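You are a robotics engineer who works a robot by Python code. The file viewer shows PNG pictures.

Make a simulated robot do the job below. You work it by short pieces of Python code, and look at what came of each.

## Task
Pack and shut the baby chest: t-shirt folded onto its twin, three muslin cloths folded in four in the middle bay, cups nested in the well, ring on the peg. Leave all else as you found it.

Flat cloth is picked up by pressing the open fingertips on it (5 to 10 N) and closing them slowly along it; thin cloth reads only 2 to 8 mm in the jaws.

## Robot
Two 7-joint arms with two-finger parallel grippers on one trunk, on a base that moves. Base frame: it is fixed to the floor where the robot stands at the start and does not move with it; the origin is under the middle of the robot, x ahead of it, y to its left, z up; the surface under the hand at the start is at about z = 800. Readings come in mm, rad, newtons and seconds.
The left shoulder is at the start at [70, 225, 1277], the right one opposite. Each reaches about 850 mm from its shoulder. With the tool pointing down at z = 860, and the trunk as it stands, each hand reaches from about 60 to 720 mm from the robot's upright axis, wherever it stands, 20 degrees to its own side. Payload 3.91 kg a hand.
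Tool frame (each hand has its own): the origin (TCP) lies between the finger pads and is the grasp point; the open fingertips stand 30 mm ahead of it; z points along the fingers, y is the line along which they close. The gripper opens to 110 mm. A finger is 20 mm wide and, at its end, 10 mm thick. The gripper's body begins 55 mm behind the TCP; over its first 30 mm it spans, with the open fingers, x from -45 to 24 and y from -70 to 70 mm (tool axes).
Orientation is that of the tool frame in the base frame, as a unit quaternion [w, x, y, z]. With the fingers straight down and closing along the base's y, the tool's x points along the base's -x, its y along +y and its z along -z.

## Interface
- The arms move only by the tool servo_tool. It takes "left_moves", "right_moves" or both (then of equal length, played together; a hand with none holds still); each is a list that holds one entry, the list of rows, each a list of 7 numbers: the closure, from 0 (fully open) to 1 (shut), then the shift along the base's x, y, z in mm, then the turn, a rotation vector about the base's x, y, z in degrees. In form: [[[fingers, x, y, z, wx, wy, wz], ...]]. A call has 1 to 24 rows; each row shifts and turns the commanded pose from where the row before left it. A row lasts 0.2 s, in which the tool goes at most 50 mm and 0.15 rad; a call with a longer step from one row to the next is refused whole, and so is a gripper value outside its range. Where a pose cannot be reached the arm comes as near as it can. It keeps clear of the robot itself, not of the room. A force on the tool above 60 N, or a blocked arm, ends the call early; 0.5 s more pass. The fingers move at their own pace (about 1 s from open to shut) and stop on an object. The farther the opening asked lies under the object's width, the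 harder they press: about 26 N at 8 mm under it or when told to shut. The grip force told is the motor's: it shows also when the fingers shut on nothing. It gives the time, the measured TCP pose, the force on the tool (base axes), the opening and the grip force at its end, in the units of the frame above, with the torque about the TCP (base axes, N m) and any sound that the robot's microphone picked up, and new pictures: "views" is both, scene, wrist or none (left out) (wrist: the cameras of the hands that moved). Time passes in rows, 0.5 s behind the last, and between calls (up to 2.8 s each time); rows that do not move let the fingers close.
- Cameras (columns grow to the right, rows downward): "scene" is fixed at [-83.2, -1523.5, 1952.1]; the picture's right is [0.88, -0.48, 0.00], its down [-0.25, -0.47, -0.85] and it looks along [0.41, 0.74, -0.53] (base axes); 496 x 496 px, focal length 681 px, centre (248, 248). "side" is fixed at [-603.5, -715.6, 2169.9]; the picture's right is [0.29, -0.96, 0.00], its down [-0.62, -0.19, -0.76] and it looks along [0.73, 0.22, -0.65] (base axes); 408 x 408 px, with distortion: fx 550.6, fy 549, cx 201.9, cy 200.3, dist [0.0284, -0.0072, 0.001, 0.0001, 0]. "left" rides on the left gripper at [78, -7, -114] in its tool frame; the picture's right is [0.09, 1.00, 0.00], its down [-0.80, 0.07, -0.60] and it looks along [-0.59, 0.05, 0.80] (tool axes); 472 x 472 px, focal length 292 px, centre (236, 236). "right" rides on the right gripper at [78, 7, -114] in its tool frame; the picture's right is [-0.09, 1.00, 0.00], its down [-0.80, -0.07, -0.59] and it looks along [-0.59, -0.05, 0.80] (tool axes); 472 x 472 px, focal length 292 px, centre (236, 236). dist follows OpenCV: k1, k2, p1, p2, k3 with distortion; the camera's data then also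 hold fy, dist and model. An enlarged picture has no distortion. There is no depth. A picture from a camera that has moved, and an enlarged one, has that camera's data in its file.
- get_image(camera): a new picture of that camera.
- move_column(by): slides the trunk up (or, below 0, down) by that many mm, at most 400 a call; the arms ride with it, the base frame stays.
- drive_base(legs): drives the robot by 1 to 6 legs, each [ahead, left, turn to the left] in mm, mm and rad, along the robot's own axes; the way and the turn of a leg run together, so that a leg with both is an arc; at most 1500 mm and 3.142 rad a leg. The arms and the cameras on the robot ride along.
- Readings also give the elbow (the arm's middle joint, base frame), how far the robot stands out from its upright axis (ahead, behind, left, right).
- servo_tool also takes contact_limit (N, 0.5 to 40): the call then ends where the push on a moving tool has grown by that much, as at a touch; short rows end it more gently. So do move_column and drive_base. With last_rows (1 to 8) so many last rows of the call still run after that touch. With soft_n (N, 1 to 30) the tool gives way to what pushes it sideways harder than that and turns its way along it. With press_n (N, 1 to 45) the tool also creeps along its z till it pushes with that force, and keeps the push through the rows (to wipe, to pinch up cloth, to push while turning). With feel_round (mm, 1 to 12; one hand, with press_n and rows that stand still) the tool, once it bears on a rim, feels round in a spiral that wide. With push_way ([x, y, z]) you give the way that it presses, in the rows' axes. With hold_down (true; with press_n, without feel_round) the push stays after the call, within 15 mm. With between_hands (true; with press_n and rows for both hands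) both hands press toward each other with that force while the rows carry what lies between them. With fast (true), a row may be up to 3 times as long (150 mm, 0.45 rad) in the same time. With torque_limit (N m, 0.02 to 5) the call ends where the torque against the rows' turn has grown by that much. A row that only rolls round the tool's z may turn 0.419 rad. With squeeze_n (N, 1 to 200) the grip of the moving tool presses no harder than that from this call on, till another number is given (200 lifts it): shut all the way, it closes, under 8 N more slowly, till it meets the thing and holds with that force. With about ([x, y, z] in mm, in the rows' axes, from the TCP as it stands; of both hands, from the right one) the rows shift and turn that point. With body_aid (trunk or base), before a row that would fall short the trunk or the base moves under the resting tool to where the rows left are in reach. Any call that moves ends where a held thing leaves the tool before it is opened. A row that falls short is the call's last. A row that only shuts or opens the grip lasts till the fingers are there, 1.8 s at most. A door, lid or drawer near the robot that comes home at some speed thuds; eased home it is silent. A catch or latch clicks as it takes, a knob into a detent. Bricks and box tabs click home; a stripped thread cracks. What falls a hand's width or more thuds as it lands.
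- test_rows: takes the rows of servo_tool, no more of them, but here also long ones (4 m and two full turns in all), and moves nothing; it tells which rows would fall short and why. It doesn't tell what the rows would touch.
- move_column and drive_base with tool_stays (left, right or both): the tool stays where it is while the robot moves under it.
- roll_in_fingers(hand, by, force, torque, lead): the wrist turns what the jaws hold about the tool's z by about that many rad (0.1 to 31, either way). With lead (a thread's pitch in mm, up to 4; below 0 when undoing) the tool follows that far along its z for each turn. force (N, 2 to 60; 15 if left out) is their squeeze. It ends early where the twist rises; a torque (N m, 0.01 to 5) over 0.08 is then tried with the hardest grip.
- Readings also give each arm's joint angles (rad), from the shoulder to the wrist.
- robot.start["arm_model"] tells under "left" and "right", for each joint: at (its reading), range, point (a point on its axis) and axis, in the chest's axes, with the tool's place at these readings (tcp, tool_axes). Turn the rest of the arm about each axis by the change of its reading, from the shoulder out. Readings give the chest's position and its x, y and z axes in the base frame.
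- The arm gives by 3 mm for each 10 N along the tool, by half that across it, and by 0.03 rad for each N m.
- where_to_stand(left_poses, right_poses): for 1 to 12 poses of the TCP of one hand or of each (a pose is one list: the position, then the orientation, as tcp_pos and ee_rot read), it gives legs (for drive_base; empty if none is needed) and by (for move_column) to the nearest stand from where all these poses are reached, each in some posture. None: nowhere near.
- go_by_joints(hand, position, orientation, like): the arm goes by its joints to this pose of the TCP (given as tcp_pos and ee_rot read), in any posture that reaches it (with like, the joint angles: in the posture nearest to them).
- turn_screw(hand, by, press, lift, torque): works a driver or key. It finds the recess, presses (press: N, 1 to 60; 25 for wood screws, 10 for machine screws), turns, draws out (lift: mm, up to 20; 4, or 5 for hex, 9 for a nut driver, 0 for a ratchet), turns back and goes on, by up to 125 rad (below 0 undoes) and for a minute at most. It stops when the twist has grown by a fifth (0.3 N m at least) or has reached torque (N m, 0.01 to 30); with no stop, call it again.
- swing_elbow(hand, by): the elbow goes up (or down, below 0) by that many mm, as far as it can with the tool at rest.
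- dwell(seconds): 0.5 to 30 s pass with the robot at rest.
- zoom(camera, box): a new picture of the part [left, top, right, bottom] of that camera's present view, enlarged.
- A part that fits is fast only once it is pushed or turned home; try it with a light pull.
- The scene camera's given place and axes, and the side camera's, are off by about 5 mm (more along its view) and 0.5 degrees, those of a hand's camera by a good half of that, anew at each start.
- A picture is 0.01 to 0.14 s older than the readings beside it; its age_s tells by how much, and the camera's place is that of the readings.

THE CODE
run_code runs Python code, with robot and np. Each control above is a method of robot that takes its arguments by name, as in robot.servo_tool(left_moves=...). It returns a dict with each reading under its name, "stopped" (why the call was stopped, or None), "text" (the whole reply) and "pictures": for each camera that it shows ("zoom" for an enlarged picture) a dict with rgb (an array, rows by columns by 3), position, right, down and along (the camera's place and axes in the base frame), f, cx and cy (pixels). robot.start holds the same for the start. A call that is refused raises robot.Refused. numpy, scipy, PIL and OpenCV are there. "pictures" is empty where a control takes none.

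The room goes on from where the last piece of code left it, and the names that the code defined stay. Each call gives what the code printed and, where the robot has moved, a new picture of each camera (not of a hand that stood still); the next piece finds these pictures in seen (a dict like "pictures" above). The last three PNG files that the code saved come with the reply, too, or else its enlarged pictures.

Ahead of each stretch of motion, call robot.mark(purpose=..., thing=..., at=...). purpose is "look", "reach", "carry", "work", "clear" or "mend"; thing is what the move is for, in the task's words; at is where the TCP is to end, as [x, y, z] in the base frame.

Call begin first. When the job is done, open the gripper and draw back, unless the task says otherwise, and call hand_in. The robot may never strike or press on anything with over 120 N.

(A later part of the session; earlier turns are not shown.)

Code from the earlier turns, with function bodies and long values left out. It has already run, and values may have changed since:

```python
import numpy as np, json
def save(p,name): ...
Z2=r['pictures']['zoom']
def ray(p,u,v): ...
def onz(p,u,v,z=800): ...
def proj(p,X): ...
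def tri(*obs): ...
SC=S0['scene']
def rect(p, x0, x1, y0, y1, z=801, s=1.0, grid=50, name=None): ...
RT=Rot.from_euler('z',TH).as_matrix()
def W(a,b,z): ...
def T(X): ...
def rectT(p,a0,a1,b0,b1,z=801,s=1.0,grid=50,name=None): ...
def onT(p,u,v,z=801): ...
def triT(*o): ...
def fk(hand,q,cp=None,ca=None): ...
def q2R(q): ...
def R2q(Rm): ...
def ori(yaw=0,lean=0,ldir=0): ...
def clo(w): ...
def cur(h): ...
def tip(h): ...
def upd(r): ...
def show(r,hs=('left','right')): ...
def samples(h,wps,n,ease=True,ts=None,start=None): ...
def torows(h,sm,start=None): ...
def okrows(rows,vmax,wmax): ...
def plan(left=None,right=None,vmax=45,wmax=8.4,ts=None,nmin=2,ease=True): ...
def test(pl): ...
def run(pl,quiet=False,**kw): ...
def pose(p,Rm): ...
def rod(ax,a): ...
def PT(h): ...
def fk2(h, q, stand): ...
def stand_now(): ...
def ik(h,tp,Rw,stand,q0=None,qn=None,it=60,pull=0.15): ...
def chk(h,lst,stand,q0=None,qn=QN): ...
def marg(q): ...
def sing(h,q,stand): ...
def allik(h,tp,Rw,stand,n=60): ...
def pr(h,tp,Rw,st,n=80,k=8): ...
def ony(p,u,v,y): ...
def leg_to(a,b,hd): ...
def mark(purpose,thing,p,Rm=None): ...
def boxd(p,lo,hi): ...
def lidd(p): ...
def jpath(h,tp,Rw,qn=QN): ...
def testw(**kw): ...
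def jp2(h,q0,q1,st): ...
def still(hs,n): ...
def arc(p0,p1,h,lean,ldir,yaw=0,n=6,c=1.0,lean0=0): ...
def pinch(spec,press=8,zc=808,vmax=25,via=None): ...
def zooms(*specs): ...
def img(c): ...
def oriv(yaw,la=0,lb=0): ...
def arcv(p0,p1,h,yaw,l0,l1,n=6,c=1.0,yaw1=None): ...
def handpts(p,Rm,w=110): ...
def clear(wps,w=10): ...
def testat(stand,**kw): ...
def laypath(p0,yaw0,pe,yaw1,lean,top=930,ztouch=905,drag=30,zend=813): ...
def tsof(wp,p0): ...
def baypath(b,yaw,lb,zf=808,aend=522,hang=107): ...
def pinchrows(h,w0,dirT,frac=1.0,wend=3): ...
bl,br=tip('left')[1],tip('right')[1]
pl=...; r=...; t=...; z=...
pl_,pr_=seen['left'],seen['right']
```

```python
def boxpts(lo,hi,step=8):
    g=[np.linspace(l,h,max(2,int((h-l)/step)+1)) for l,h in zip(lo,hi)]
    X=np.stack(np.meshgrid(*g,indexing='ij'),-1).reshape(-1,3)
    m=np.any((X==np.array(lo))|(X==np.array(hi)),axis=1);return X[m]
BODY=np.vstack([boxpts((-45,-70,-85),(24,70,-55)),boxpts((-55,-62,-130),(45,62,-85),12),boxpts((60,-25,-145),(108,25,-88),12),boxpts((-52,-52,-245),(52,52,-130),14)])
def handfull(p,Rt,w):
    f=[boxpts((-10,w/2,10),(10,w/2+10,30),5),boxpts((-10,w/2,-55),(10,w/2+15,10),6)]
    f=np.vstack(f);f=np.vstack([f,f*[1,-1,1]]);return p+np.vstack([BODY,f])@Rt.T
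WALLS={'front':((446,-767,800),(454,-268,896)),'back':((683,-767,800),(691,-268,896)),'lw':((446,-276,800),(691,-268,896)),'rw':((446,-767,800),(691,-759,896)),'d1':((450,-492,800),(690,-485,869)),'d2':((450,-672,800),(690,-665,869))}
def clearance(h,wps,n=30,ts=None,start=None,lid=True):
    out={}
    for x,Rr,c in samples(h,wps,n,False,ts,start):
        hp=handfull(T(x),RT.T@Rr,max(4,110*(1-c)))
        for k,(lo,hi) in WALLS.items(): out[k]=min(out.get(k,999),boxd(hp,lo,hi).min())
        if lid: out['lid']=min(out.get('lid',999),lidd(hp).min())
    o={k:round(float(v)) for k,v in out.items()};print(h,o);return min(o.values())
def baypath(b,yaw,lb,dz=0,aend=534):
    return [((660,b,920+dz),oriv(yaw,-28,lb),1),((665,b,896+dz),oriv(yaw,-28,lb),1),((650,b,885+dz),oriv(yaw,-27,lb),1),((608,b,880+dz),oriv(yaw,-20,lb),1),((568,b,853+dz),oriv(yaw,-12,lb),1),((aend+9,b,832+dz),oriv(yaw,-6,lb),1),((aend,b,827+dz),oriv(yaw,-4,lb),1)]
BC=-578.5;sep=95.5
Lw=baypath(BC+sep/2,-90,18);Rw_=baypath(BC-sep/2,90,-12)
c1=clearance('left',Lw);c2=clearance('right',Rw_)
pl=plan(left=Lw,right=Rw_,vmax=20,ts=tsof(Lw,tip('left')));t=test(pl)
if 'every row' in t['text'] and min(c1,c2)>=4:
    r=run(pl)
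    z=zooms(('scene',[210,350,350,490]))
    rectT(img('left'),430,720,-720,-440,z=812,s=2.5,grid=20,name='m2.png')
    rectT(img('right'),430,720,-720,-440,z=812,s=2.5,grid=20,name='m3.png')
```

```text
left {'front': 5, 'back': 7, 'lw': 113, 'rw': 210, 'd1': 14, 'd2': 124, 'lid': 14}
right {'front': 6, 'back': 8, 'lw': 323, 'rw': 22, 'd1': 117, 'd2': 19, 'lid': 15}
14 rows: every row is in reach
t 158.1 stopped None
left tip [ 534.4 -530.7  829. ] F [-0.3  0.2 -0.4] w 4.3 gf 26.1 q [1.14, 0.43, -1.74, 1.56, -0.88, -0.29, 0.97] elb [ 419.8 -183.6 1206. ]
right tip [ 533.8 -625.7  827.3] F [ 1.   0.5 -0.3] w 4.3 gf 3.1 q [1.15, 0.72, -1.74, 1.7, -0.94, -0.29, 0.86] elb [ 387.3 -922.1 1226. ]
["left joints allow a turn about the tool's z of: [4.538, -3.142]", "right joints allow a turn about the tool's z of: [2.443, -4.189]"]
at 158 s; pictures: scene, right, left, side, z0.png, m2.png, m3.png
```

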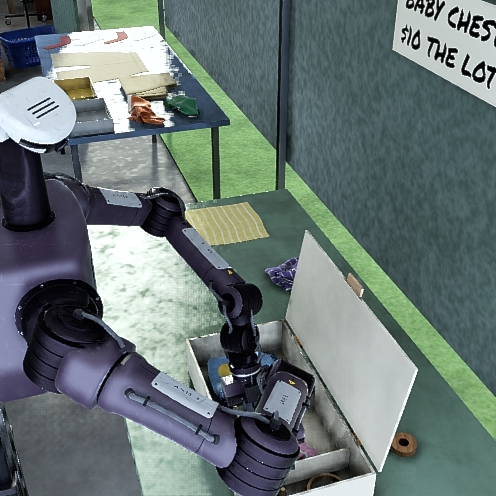

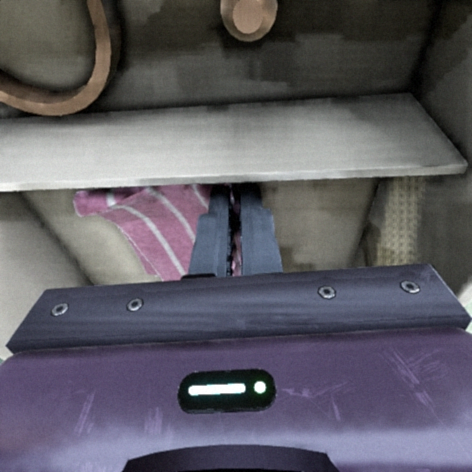

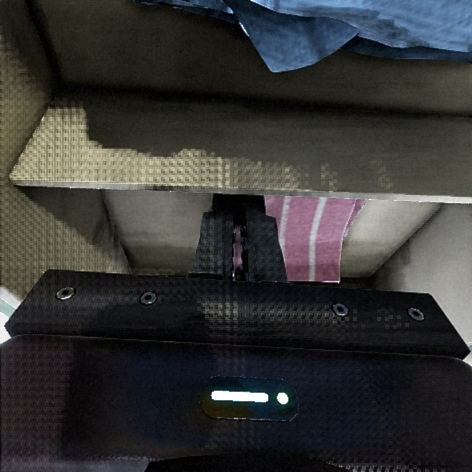

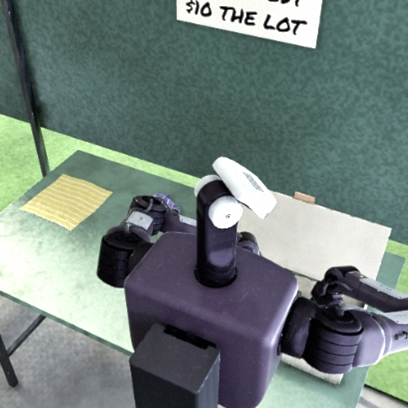

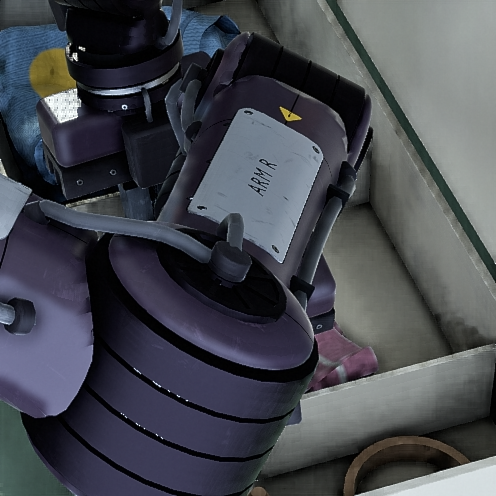

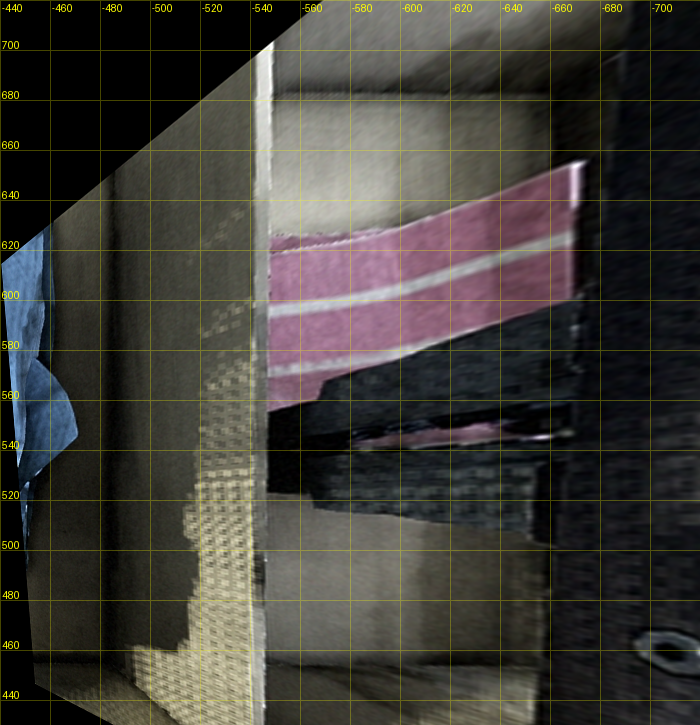

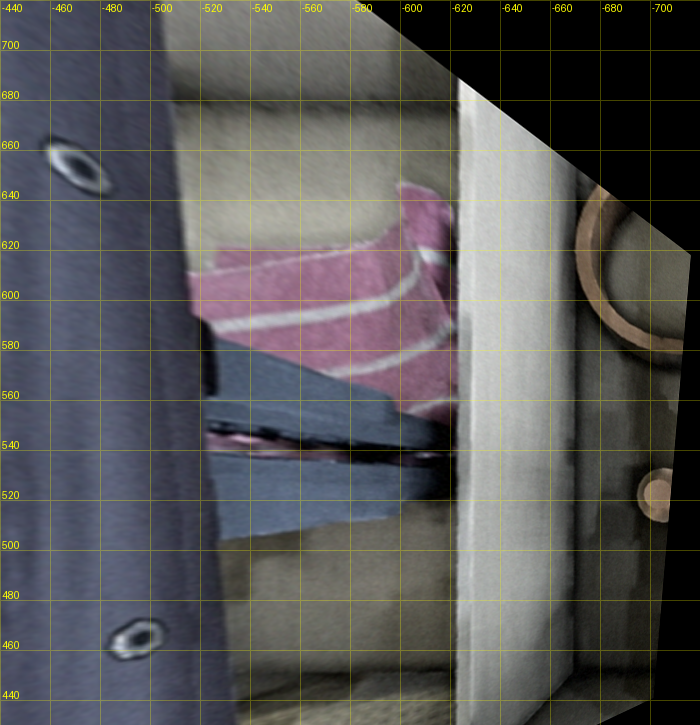

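```python
def relpath(b,yaw,lb,dz=0,out=0):
    return [((524,b,834+dz),oriv(yaw,0,lb),clo(36)),((503,b,840+dz*0.8),oriv(yaw,2,lb),clo(36)),((494,b,868+dz*0.4),oriv(yaw,2,lb),clo(36)),((500,b+out,940),oriv(yaw,0,lb*0.7),clo(36))]
mark('clear','pink muslin cloth',(500,-520,940),oriv(-90,0,12))
Lw=relpath(BC+sep/2,-90,18,0,12);Rw_=relpath(BC-sep/2,90,-12,0,-12);tsr=[0.35,0.55,0.72,1]
c1=clearance('left',Lw,ts=tsr);c2=clearance('right',Rw_,ts=tsr)
pl=plan(left=Lw,right=Rw_,vmax=28,ts=tsr,nmin=12);t=test(pl)
if 'every row' in t['text'] and min(c1,c2)>=4:
    r=run(pl)
    rectT(img('left'),430,720,-720,-440,z=815,s=2.5,grid=20,name='m2.png')
    rectT(img('right'),430,720,-720,-440,z=815,s=2.5,grid=20,name='m3.png')
```

```text
left {'front': 6, 'back': 84, 'lw': 113, 'rw': 213, 'd1': 14, 'd2': 124, 'lid': 92}
right {'front': 7, 'back': 86, 'lw': 323, 'rw': 23, 'd1': 116, 'd2': 20, 'lid': 93}
12 rows: every row is in reach
t 161.6 stopped None
left tip [ 499.7 -518.9  939.2] F [-0.7  0.4 -1. ] w 35.8 gf 0.1 q [1.33, 0.45, -1.62, 1.81, -1.26, -0.2, 1.3] elb [ 435.9 -176.7 1258. ]
right tip [ 498.5 -638.2  939.2] F [ 1.   0.7 -2.1] w 35.8 gf 0.0 q [1.34, 0.81, -1.63, 1.98, -1.28, -0.17, 1.13] elb [ 386.8 -942.5 1276. ]
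["left joints allow a turn about the tool's z of: [4.712, -1.745]", "right joints allow a turn about the tool's z of: [1.92, -4.363]"]
at 162 s; pictures: scene, right, left, side, m2.png, m3.png
```

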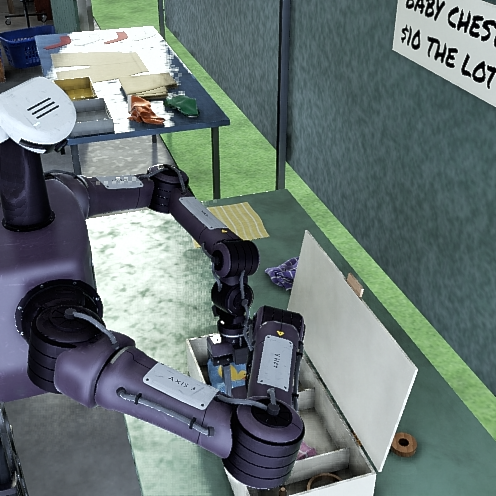

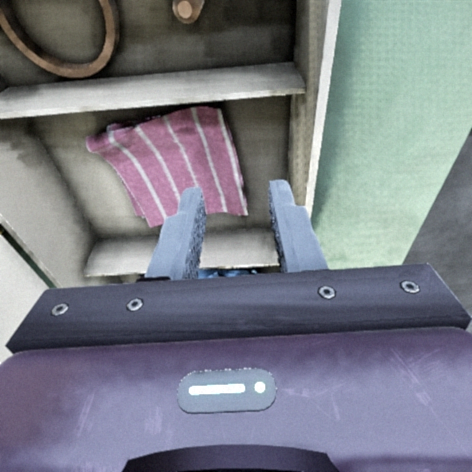

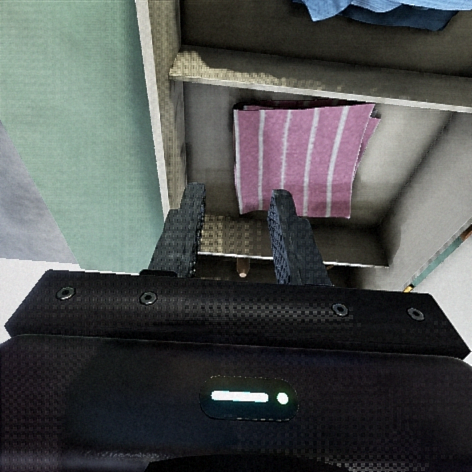

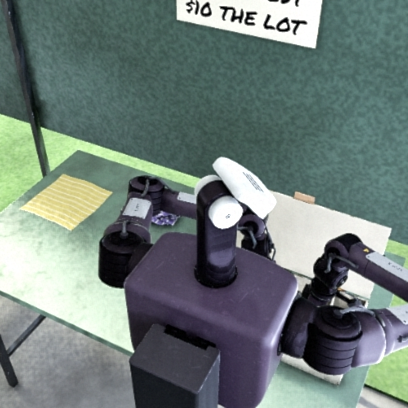

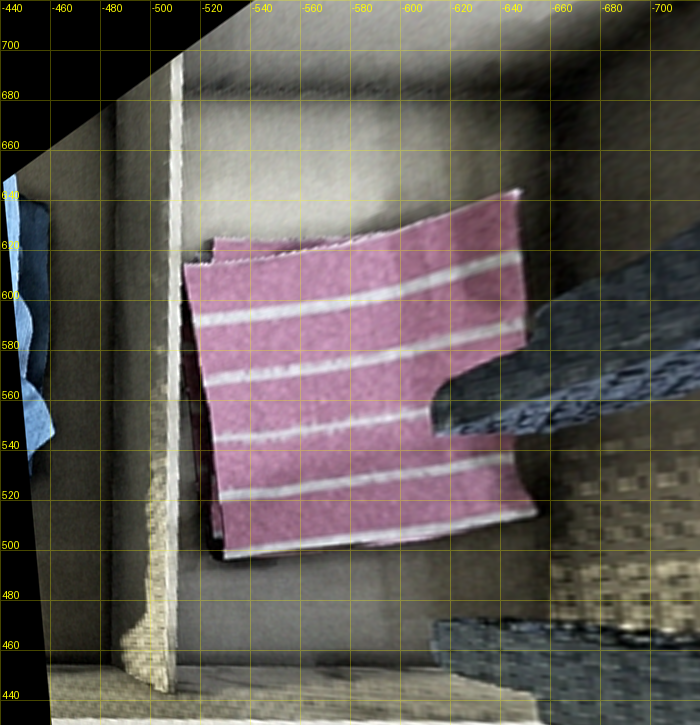

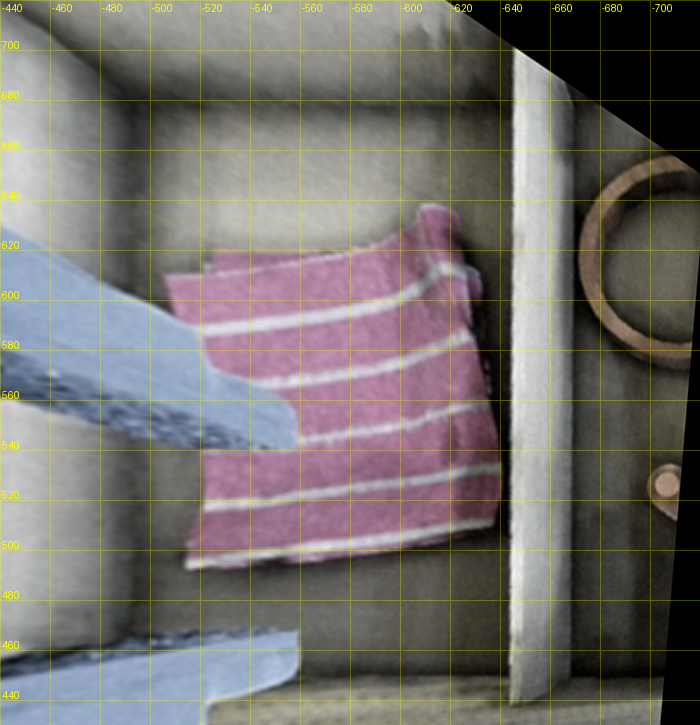

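```python
for zz in(240,260,280): print(zz,onT(SC,43,433,zz)-[107.8,264.9,0],onT(SC,5,443,zz)-[107.8,264.9,0],'base front',onT(SC,112,372,zz)-[107.8,264.9,0],onT(SC,60,363,zz)-[107.8,264.9,0])
sd=seen['side']
for zz in(1330,1360,1400): print('col top',[onT(sd,u,v,zz)-[96.8,-516.2,0] for u,v in((157,325),(221,347),(202,388),(130,364))])
print('stretcher',[onT(sd,45,316,zz) for zz in(100,150,200)],[onT(sd,12,352,zz) for zz in(100,150,200)],onT(sd,13,383,0))
s=stand_now()
for st_ in((250,200),(270,185),(230,210)):
    off=np.array([st_[0]-s[0],st_[1]-s[1],0]);a0,b0=st_
    Lw=[((780,340,900),oriv(-135)),((855,395,845),oriv(-180)),((855,395,801),oriv(-180)),((850,390,930),oriv(-180)),((a0+455,b0+110,900),oriv(-180,0,-5)),((a0+450,b0-40,812),oriv(-180,0,-12)),((a0+450,b0-80,830),oriv(-180,0,0)),((a0+400,b0+30,870),oriv(-130,0,8)),((a0+340,b0+47,803),oriv(-90,0,10))]
    Rw_=[((640,b0+60,900),oriv(135)),((633,403,845),oriv(180)),((633,403,801),oriv(180)),((628,398,930),oriv(180)),((a0+233,b0+110,900),oriv(180,0,-5)),((a0+228,b0-40,812),oriv(180,0,-15)),((a0+228,b0-80,830),oriv(180,0,0)),((a0+280,b0-70,870),oriv(130,0,-10)),((a0+340,b0-47,803),oriv(90,0,-16))]
    print(st_);testat(st_,left=Lw,right=Rw_)
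```

```text
240 [-62.6 -65.1 240. ] [-182.9  -69.5  240. ] base front [200.1 156.2 240. ] [ 24.3 267.3 240. ]
260 [-61.1 -85.2 260. ] [-180.   -89.5  260. ] base front [198.6 133.6 260. ] [ 24.9 243.4 260. ]
280 [ -59.5 -105.2  280. ] [-177.  -109.5  280. ] base front [197.1 111.  280. ] [ 25.5 219.5 280. ]
col top [array([ -44.2,   68.4, 1330. ]), array([ -33.6,  -58.1, 1330. ]), array([-120.9,  -64.5, 1330. ]), array([-136.8,   68. , 1330. ])]
col top [array([ -63. ,   55.5, 1360. ]), array([ -52.7,  -66.5, 1360. ]), array([-136.8,  -72.6, 1360. ]), array([-152.2,   55.2, 1360. ])]
col top [array([ -87.9,   38.3, 1400. ]), array([ -78.2,  -77.7, 1400. ]), array([-158.2,  -83.5, 1400. ]), array([-172.7,   38. , 1400. ])]
stretcher [array([629.3, 570.1, 100. ]), array([602.7, 536.8, 150. ]), array([576.1, 503.5, 200. ])] [array([410.8, 571.8, 100. ]), array([389.5, 538.4, 150. ]), array([368.2, 505.1, 200. ])] [334.3 525.8   0. ]
(250, 200)
right hand would fall short: row 2, 3, 4 (row 2: the arm would meet the robot's body; short by 43.0 mm and 0.227 rad; another posture of the arm reaches the last pose; with body_aid the robot looks for a place from which the rows are in reach)
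(270, 185)
right hand would fall short: row 2, 3, 4, 5 (row 2: the arm would meet the robot's body; short by 56.0 mm and 0.262 rad; another posture of the arm reaches the last pose; with body_aid the robot looks for a place from which the rows are in reach)
(230, 210)
left hand would fall short: row 3 (row 3: the arm would meet the other arm; short by 33.0 mm and 0.0 rad; another posture of the arm reaches the last pose; with body_aid the robot looks for a place from which the rows are in reach)
right hand would fall short: row 2, 3, 4 (row 2: the arm would meet the robot's body; short by 41.0 mm and 0.227 rad; another posture of the arm reaches the last pose; with body_aid the robot looks for a place from which the rows are in reach)
at 162 s; pictures: scene, side
```

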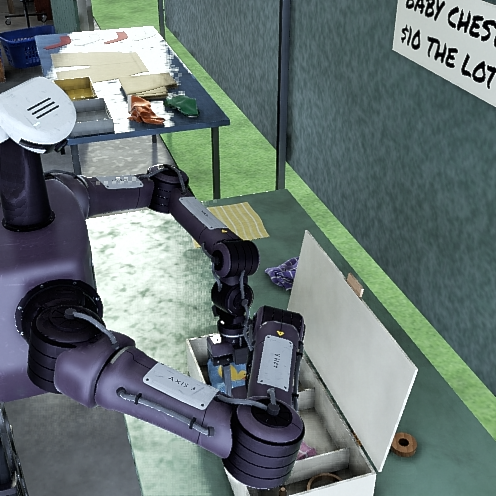

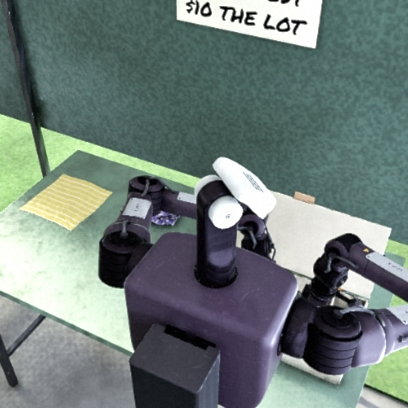

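```python
def testat(stand,**kw):
    s=stand_now();hd=stand[2] if len(stand)>2 else 0
    Rz=rod((0,0,1),np.radians(s[2]-hd));dz=0 if len(stand)<4 else s[3]-stand[3]
    f=lambda p:Rz@(np.array(p,float)-[stand[0],stand[1],0])+[s[0],s[1],dz]
    return testw(**{h:[(f(w[0]),Rz@w[1]) for w in wps] for h,wps in kw.items()})
for st_ in((275,190,12),(275,190,18),(280,190,24)):
    a0,b0,hd=st_
    Lw=[((780,380,920),oriv(-135)),((853,395,845),oriv(-180)),((853,395,801),oriv(-180)),((845,390,930),oriv(-180)),((740,400,905),oriv(-180,0,-5)),((720,262,812),oriv(-180,0,-10)),((720,225,830),oriv(-180,0,0)),((660,320,870),oriv(-130,0,8)),((610,352,803),oriv(-90,0,10))]
    Rw_=[((630,280,920),oriv(135)),((633,403,845),oriv(180)),((633,403,801),oriv(180)),((625,398,930),oriv(180)),((520,400,905),oriv(180,0,-5)),((500,262,812),oriv(180,0,-15)),((500,225,830),oriv(180,0,0)),((550,225,870),oriv(130,0,-10)),((610,258,803),oriv(90,0,-16))]
    print(st_);testat(st_,left=Lw,right=Rw_)
```

```text
(275, 190, 12)
every row is in reach
(275, 190, 18)
left hand would fall short: row 2, 3, 4 (row 2: the arm would meet the other arm; short by 34.0 mm and 0.262 rad; another posture of the arm reaches the last pose; with body_aid the robot looks for a place from which the rows are in reach)
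right hand would fall short: row 4 (row 4: the arm would meet the other arm; short by 110.0 mm and 0.0 rad; another posture of the arm reaches the last pose; with body_aid the robot looks for a place from which the rows are in reach)
(280, 190, 24)
left hand would fall short: row 2, 3 (row 2: the arm would meet the other arm; short by 56.0 mm and 0.401 rad; another posture of the arm reaches the last pose; with body_aid the robot looks for a place from which the rows are in reach)
right hand would fall short: row 2 (row 2: the arm would meet the other arm; short by 38.0 mm and 0.209 rad; another posture of the arm reaches the last pose; with body_aid the robot looks for a place from which the rows are in reach)
at 162 s; pictures: scene, side
```

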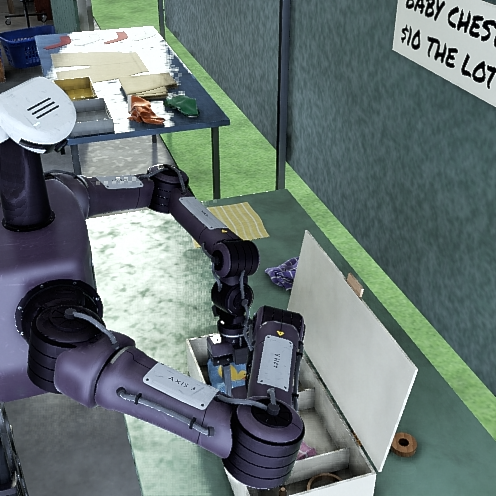

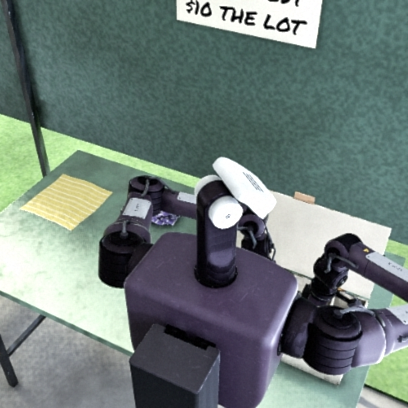

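```python
def legs_to(*stands):
    s=stand_now()[:3];out=[]
    for a,b,hd in stands:
        d=np.array([a-s[0],b-s[1]]);h0=np.radians(s[2]);dh=np.radians(hd)-h0
        c,sn=np.cos(h0),np.sin(h0);l=np.array([c*d[0]+sn*d[1],-sn*d[0]+c*d[1]])
        if abs(dh)>1e-4:
            V=np.array([[np.sin(dh),-(1-np.cos(dh))],[1-np.cos(dh),np.sin(dh)]])/dh;l=np.linalg.solve(V,l)
        out.append([float(l[0]),float(l[1]),float(dh)]);s=(a,b,hd)
    return out
mark('reach','yellow muslin cloth',(853,393,800))
r=upd(robot.drive_base(legs=legs_to((140,-60,2),(272,188,12))));show(r);print(stand_now())
if not r['stopped']:
    pl=plan(left=[((775,375,915),oriv(-130,0,5),clo(36)),((850,394,845),oriv(-180),clo(36))],right=[((640,250,915),oriv(135,0,-8),clo(36)),((633,402,845),oriv(180),clo(36))],ts=[0.5,1]);t=test(pl)
    if 'every row' in t['text']:
        r=run(pl)
        rectT(img('left'),590,920,240,560,z=801,s=2.2,grid=20,name='m2.png')
        rectT(img('right'),590,920,240,560,z=801,s=2.2,grid=20,name='m3.png')
```

```text
t 166.6 stopped None
left tip [676.8 262.6 939.5] F [-0.3  0.7  1.8] w 35.8 gf 0.0 q [1.33, 0.45, -1.62, 1.82, -1.26, -0.2, 1.3] elb [ 551.3  586.5 1259. ]
right tip [697.9 144.8 939.3] F [0.4 0.6 0.1] w 35.8 gf 0.0 q [1.34, 0.81, -1.63, 1.98, -1.28, -0.17, 1.13] elb [ 643.8 -175.9 1276. ]
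[]
(np.float64(279.48904155170015), np.float64(191.19938716562882), np.float64(10.702140913183154), 1326.4)
14 rows: every row is in reach
t 170.0 stopped None
left tip [850.8 393.9 844.3] F [-0.7 -0.5  1.4] w 35.8 gf 0.0 q [1.42, 0.03, -2.15, 0.74, -1.04, 0.3, -0.92] elb [ 599.4  474.1 1270. ]
right tip [632.5 403.3 845.4] F [-0.1 -0.3 -1.4] w 35.8 gf 0.1 q [1.32, -0.29, -1.95, 1.12, -1.19, -0.09, 0.06] elb [ 640.   137.1 1249. ]
["left joints allow a turn about the tool's z of: [2.443, -1.396]", "right joints allow a turn about the tool's z of: [3.142, -1.047]"]
at 170 s; pictures: scene, right, left, side, m2.png, m3.png
```

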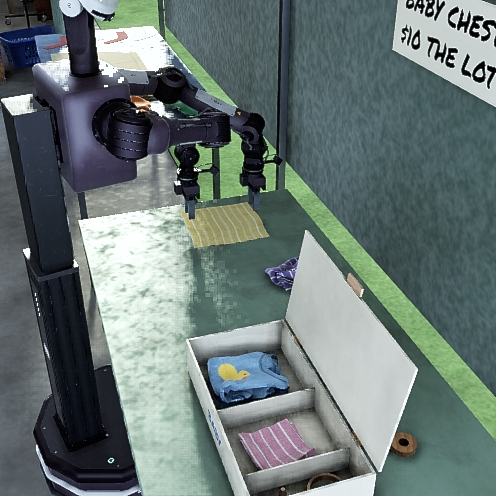

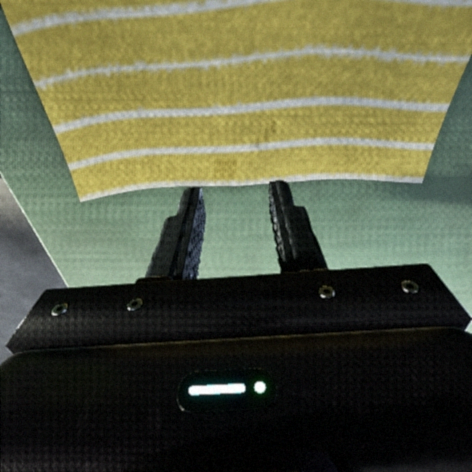

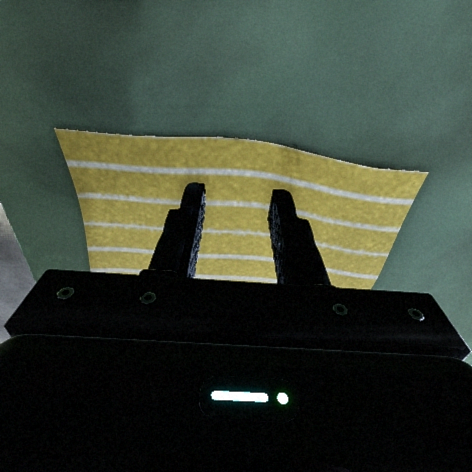

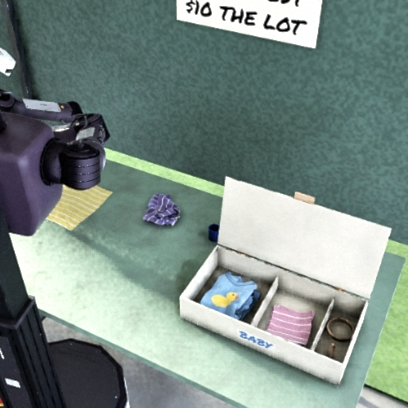

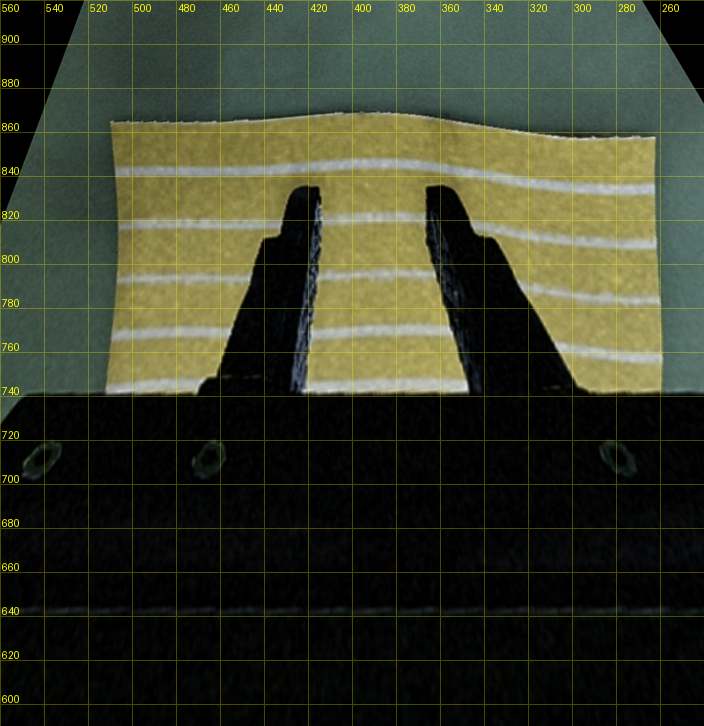

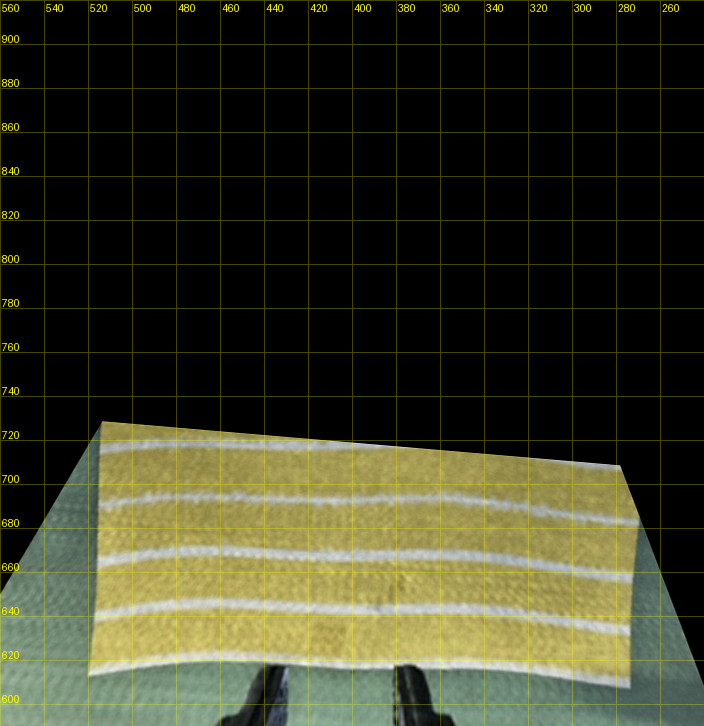

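```python
def G(a,b):
    s=stand_now();return tuple((rod((0,0,1),np.radians(s[2]))@np.array([a,b,0]))[:2]+np.array(s[:2]))
def GV(a,b): return tuple((rod((0,0,1),np.radians(stand_now()[2]))@np.array([a,b,0]))[:2])
def og(yaw,la=0,lb=0): return oriv(yaw+stand_now()[2],*GV(la,lb))
r=pinch({'left':(853,388,oriv(-182),36,(0,1),0),'right':(633,398.3,oriv(178),36,(0,1),0)},zc=806)
z=zooms(('left',[120,80,360,320]),('right',[120,60,360,300]))
hd=stand_now()[2]
if r and 1.5<r['left_grip_width']<6 and 1.5<r['right_grip_width']<6:
    mark('work','yellow muslin cloth',(*G(450,-42),813),og(-180,0,-12))
    Lw=laypath(tip('left'),-182,G(450,-42),-180+hd,GV(0,-12));Rw_=laypath(tip('right'),178,G(229,-42),180+hd,GV(0,-18))
    pl=plan(left=Lw,right=Rw_,vmax=26,ts=tsof(Lw,tip('left')));t=test(pl)
    if 'every row' in t['text']:
        r=run(pl)
        z=zooms(('scene',[130,190,290,350]))
```

```text
5 rows: every row is in reach
left pressed [852.6 387.7 801.1] [-0.9, 0.8, 7.8]
right pressed [633.6 395.7 801.1] [-0.9, 1.4, 7.6]
t 176.4 stopped None
left tip [853.3 387.8 801.1] F [-0.1  1.5  7.9] w 2.4 gf 26.4 q [1.29, -0.09, -2.24, 0.51, -0.97, 0.38, -0.99] elb [ 593.6  437.6 1233. ]
right tip [633.9 396.  801. ] F [-0.2 -1.2  9.8] w 2.4 gf 25.8 q [1.22, -0.31, -2.01, 1.01, -1.12, -0.11, 0.03] elb [ 628.4  139.1 1223. ]
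["left joints allow a turn about the tool's z of: [2.269, -0.175]", "right joints allow a turn about the tool's z of: [3.491, -0.524]"]
24 rows: every row is in reach
t 182.4 stopped None
left tip [729.1 232.5 808.8] F [-1.   0.4  1.2] w 2.4 gf 26.1 q [1.29, -0.29, -2.1, 0.87, -1.26, -0.0, -0.33] elb [ 590.3  375.1 1238. ]
right tip [512.6 190.2 810.6] F [-0.1  1.8 -0.3] w 2.4 gf 25.8 q [1.21, 0.62, -2.23, 2.11, -0.54, -0.58, -0.43] elb [ 652.2 -130.8 1225. ]
["left joints allow a turn about the tool's z of: [1.047, -3.665]", "right joints allow a turn about the tool's z of: [5.76, -2.793]"]
at 183 s; pictures: scene, right, left, side, z1.png, z0.png
```

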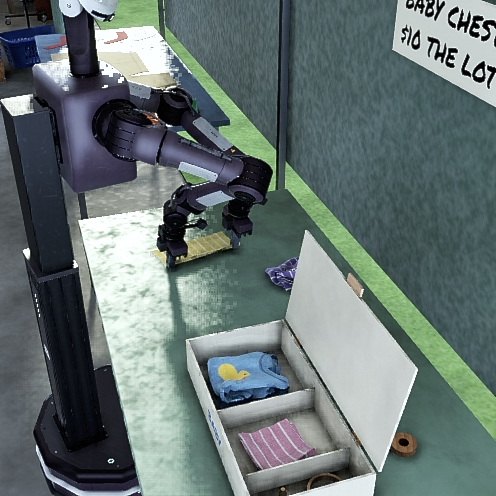

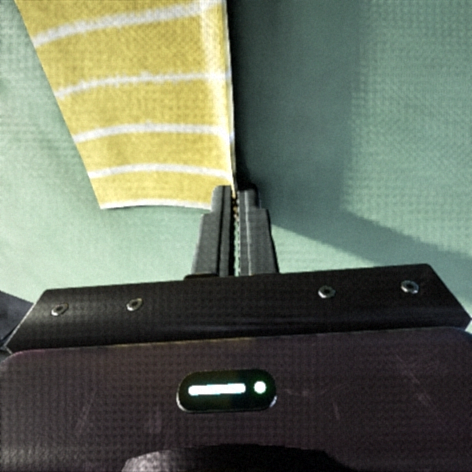

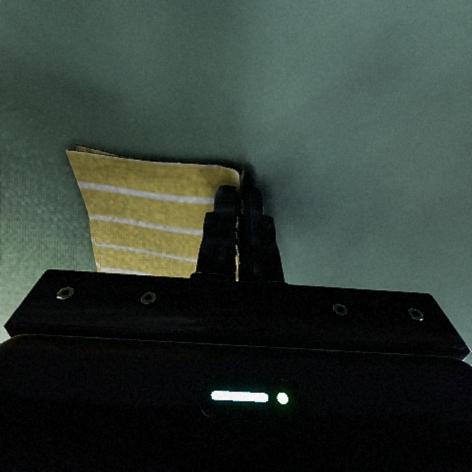

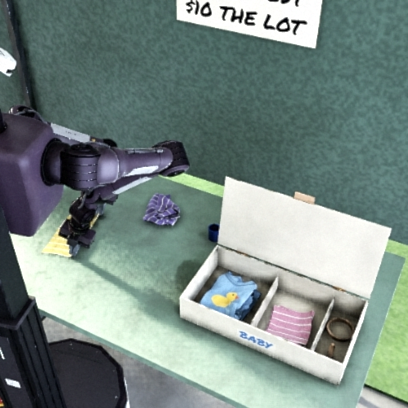

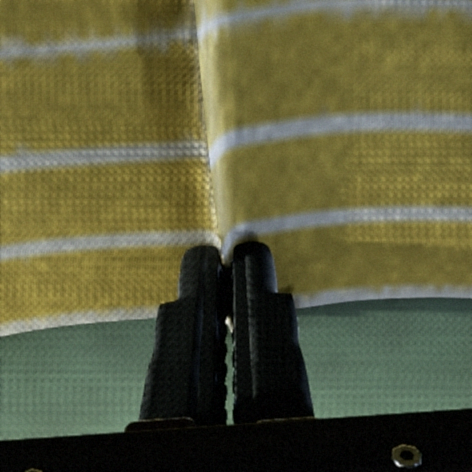

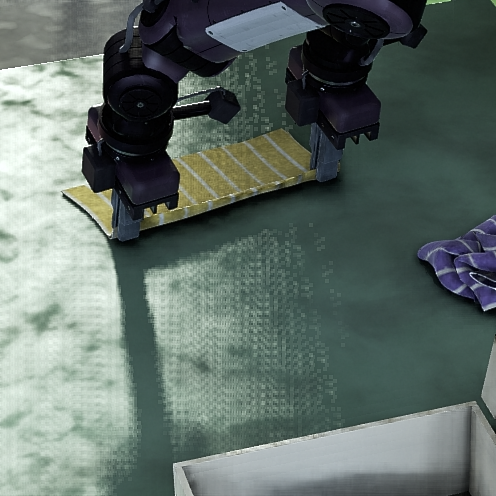

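```python
def rectG(p,a0,a1,b0,b1,z=801,s=1.0,grid=50,name=None):
    st=stand_now();Rz=rod((0,0,1),np.radians(st[2])).T;q=dict(p)
    for k in('right','down','along'):q[k]=Rz@T(p[k])
    q['position']=Rz@(T(p['position'])-[st[0],st[1],0]);return rect(q,a0,a1,b0,b1,z,s,grid,name)
def gw(a,b,z,yaw,la,lb,w): return ((*G(a,b),z),og(yaw,la,lb),clo(w))
def torel(): 
    Lw=[gw(450,-56,814,-180,0,-2,34),gw(450,-74,815,-180,0,2,34),gw(448,-82,832,-180,0,4,34),gw(412,-5,868,-135,0,10,50),gw(338,54,842,-90,0,9,64)]
    Rw_=[gw(229,-56,814,180,0,-4,34),gw(229,-74,815,180,0,0,34),gw(229,-82,832,180,0,0,34),gw(257,-85,862,135,0,-12,50),gw(340,-44,842,90,0,-15,64)]
    return plan(left=Lw,right=Rw_,vmax=40,ts=[0.18,0.28,0.37,0.68,1],nmin=22)
mark('reach','yellow muslin cloth',(*G(338,54),803),og(-90,0,9))
pl=torel();t=test(pl)
if 'every row' in t['text']:
    r=run(pl)
    rectG(img('left'),190,500,-100,120,z=803,s=2.5,grid=20,name='m2.png')
    rectG(img('right'),190,500,-100,120,z=808,s=2.5,grid=20,name='m3.png')
```

```text
22 rows: every row is in reach
t 188.2 stopped None
left tip [601.5 306.  842.3] F [ 0.5 -0.2  0.2] w 62.9 gf 0.0 q [1.09, 0.6, -1.71, 1.9, -1.12, -0.45, 1.17] elb [ 502.1  618.5 1204. ]
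right tip [621.5 211.6 841.2] F [-1.1  0.3  0.3] w 63.1 gf 0.0 q [1.15, 0.65, -1.81, 1.93, -0.94, -0.39, 1.11] elb [ 646.3 -137.9 1219. ]
["left joints allow a turn about the tool's z of: [4.538, -1.92]", "right joints allow a turn about the tool's z of: [2.094, -4.538]"]
at 188 s; pictures: scene, right, left, side, m2.png, m3.png
```

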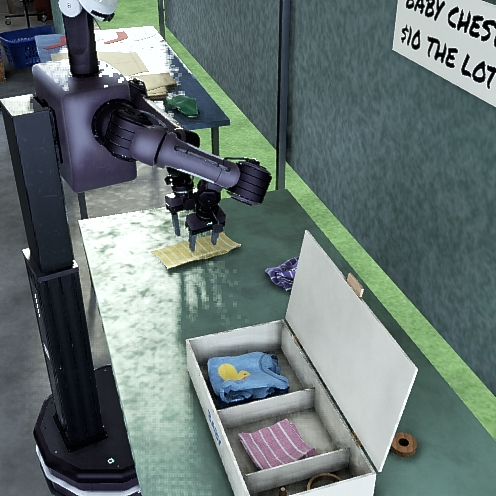

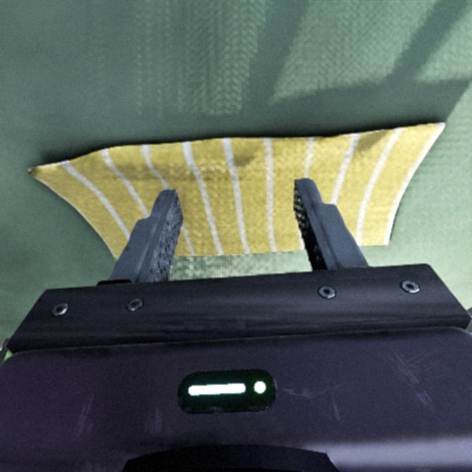

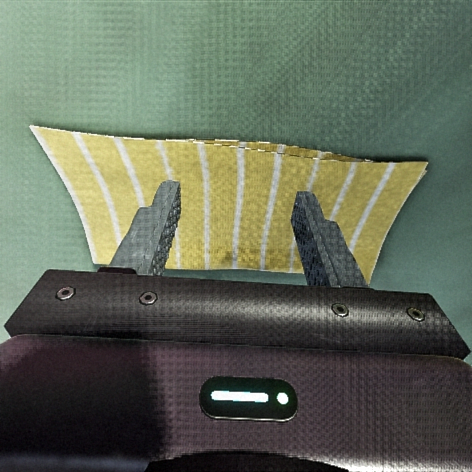

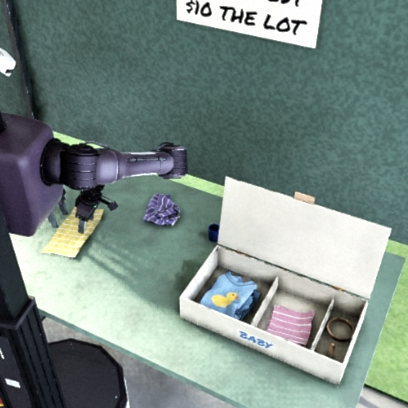

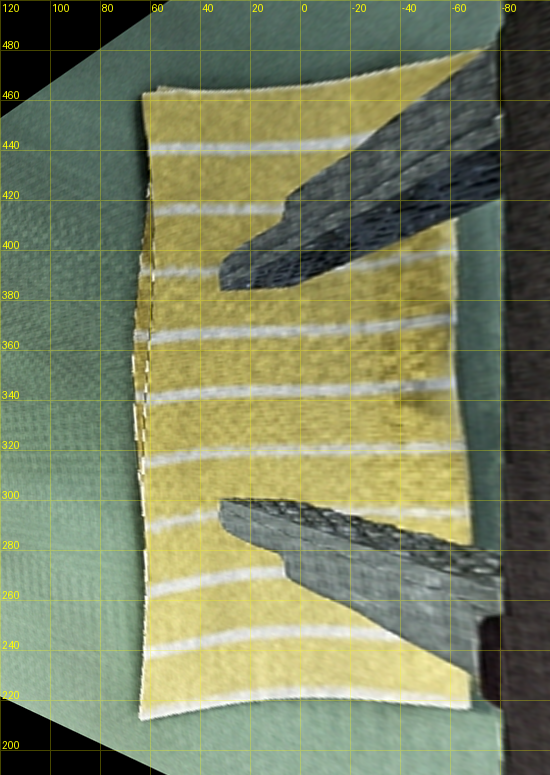

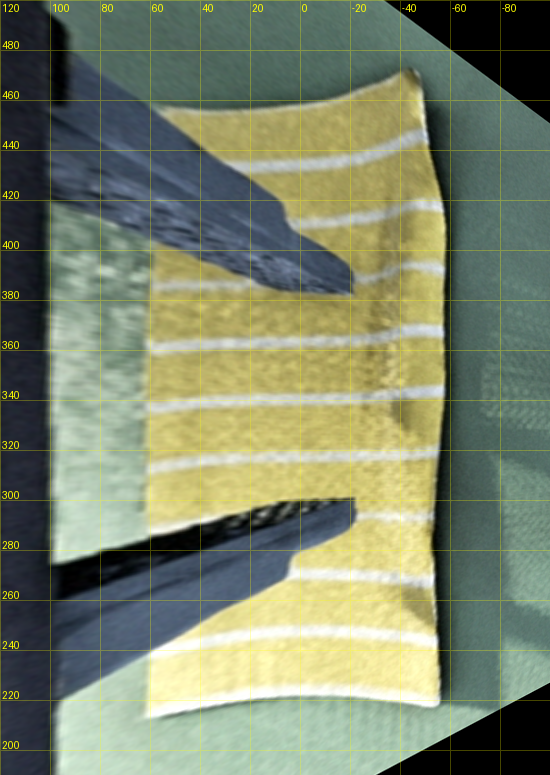

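```python
r=pinch({'left':(*G(339,55),og(-90,0,9),64,(1,0),0),'right':(*G(343,-41),og(90,0,-15),64,(1,0),0)},zc=808,press=9)
_=zooms(('left',[140,90,340,290]),('right',[140,90,340,290]))
```

```text
5 rows: every row is in reach
left pressed [602.7 306.4 803.8] [-0.4, 2.9, 8.6]
right pressed [623.5 216.  803.7] [-0.6, -0.4, 9.4]
t 200.5 stopped None
left tip [602.6 305.  803.8] F [-0.8  1.5  8.9] w 4.8 gf 5.6 q [1.02, 0.57, -1.74, 1.79, -1.03, -0.48, 1.07] elb [ 498.6  609.8 1186. ]
right tip [623.6 218.  803.9] F [-0.6  1.1 10. ] w 6.7 gf 5.7 q [1.07, 0.61, -1.83, 1.81, -0.84, -0.41, 1.02] elb [ 641.5 -127.6 1199. ]
["left joints allow a turn about the tool's z of: [4.538, -2.269]", "right joints allow a turn about the tool's z of: [3.491, -4.363]"]
at 201 s; pictures: scene, right, left, side, z0.png, z1.png
```

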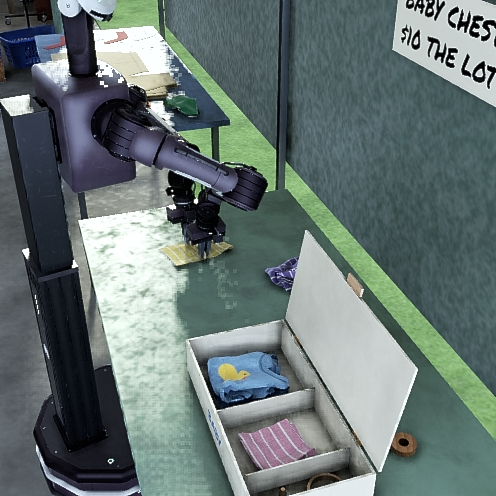

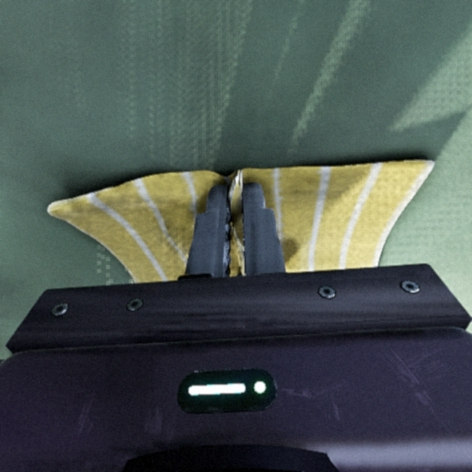

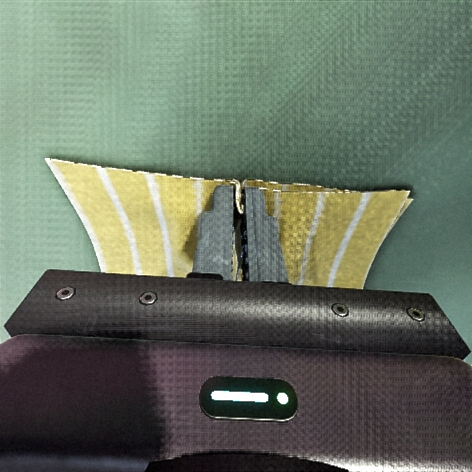

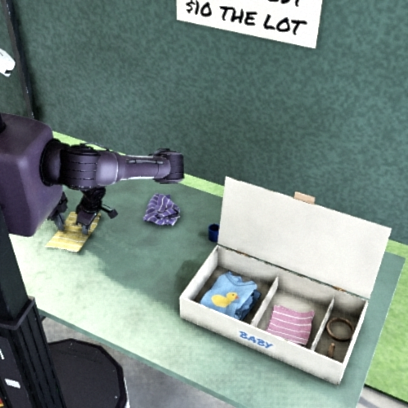

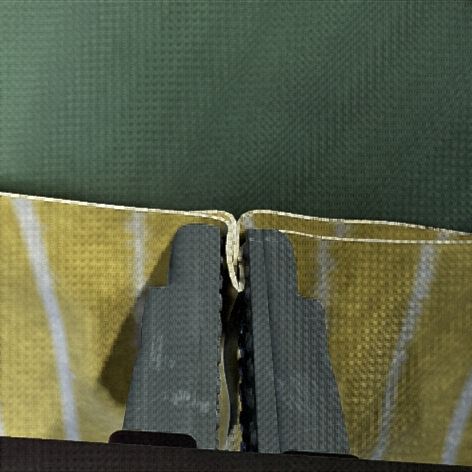

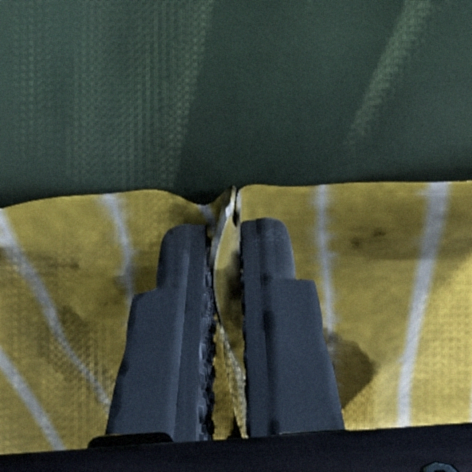

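```python
def relG(p):
    st=stand_now();return (rod((0,0,1),np.radians(st[2])).T@(np.array(p)-[st[0],st[1],0]))
mark('carry','yellow muslin cloth',(535,-530,835),oriv(-90,-4,18))
bl,br=relG(tip('left'))[1],relG(tip('right'))[1];print(bl,br)
pl=plan(left=[gw(343,bl,900,-90,0,12,0),gw(392,bl-3,975,-90,-5,14,0),gw(455,bl-8,1020,-90,-12,16,0)],right=[gw(345,br,900,90,0,-15,0),gw(392,br-5,975,90,-5,-14,0),gw(455,br-11,1020,90,-12,-14,0)],vmax=30);t=test(pl)
if 'every row' in t['text']:
    r=run(pl)
    z=zooms(('scene',[170,170,330,330]),('side',[128,176,196,244]))
    Zp2=z[1]
```

```text
52.64395134689671 -36.83071405614686
11 rows: every row is in reach
t 203.2 stopped None
left tip [ 719.4  319.5 1017.2] F [-1.4 -1.8 -0.6] w 4.6 gf 5.4 q [1.42, 0.69, -1.5, 2.0, -1.26, -0.24, 1.24] elb [ 512.1  642.6 1291. ]
right tip [ 735.7  227.  1016.6] F [-0.8  2.5 -0.8] w 3.1 gf 26.1 q [1.47, 0.67, -1.55, 2.0, -1.28, -0.23, 1.29] elb [ 667.5 -137.3 1303. ]
["left joints allow a turn about the tool's z of: [4.538, -1.745]", "right joints allow a turn about the tool's z of: [1.745, -4.538]"]
at 204 s; pictures: scene, right, left, side, z0.png, z1.png
```

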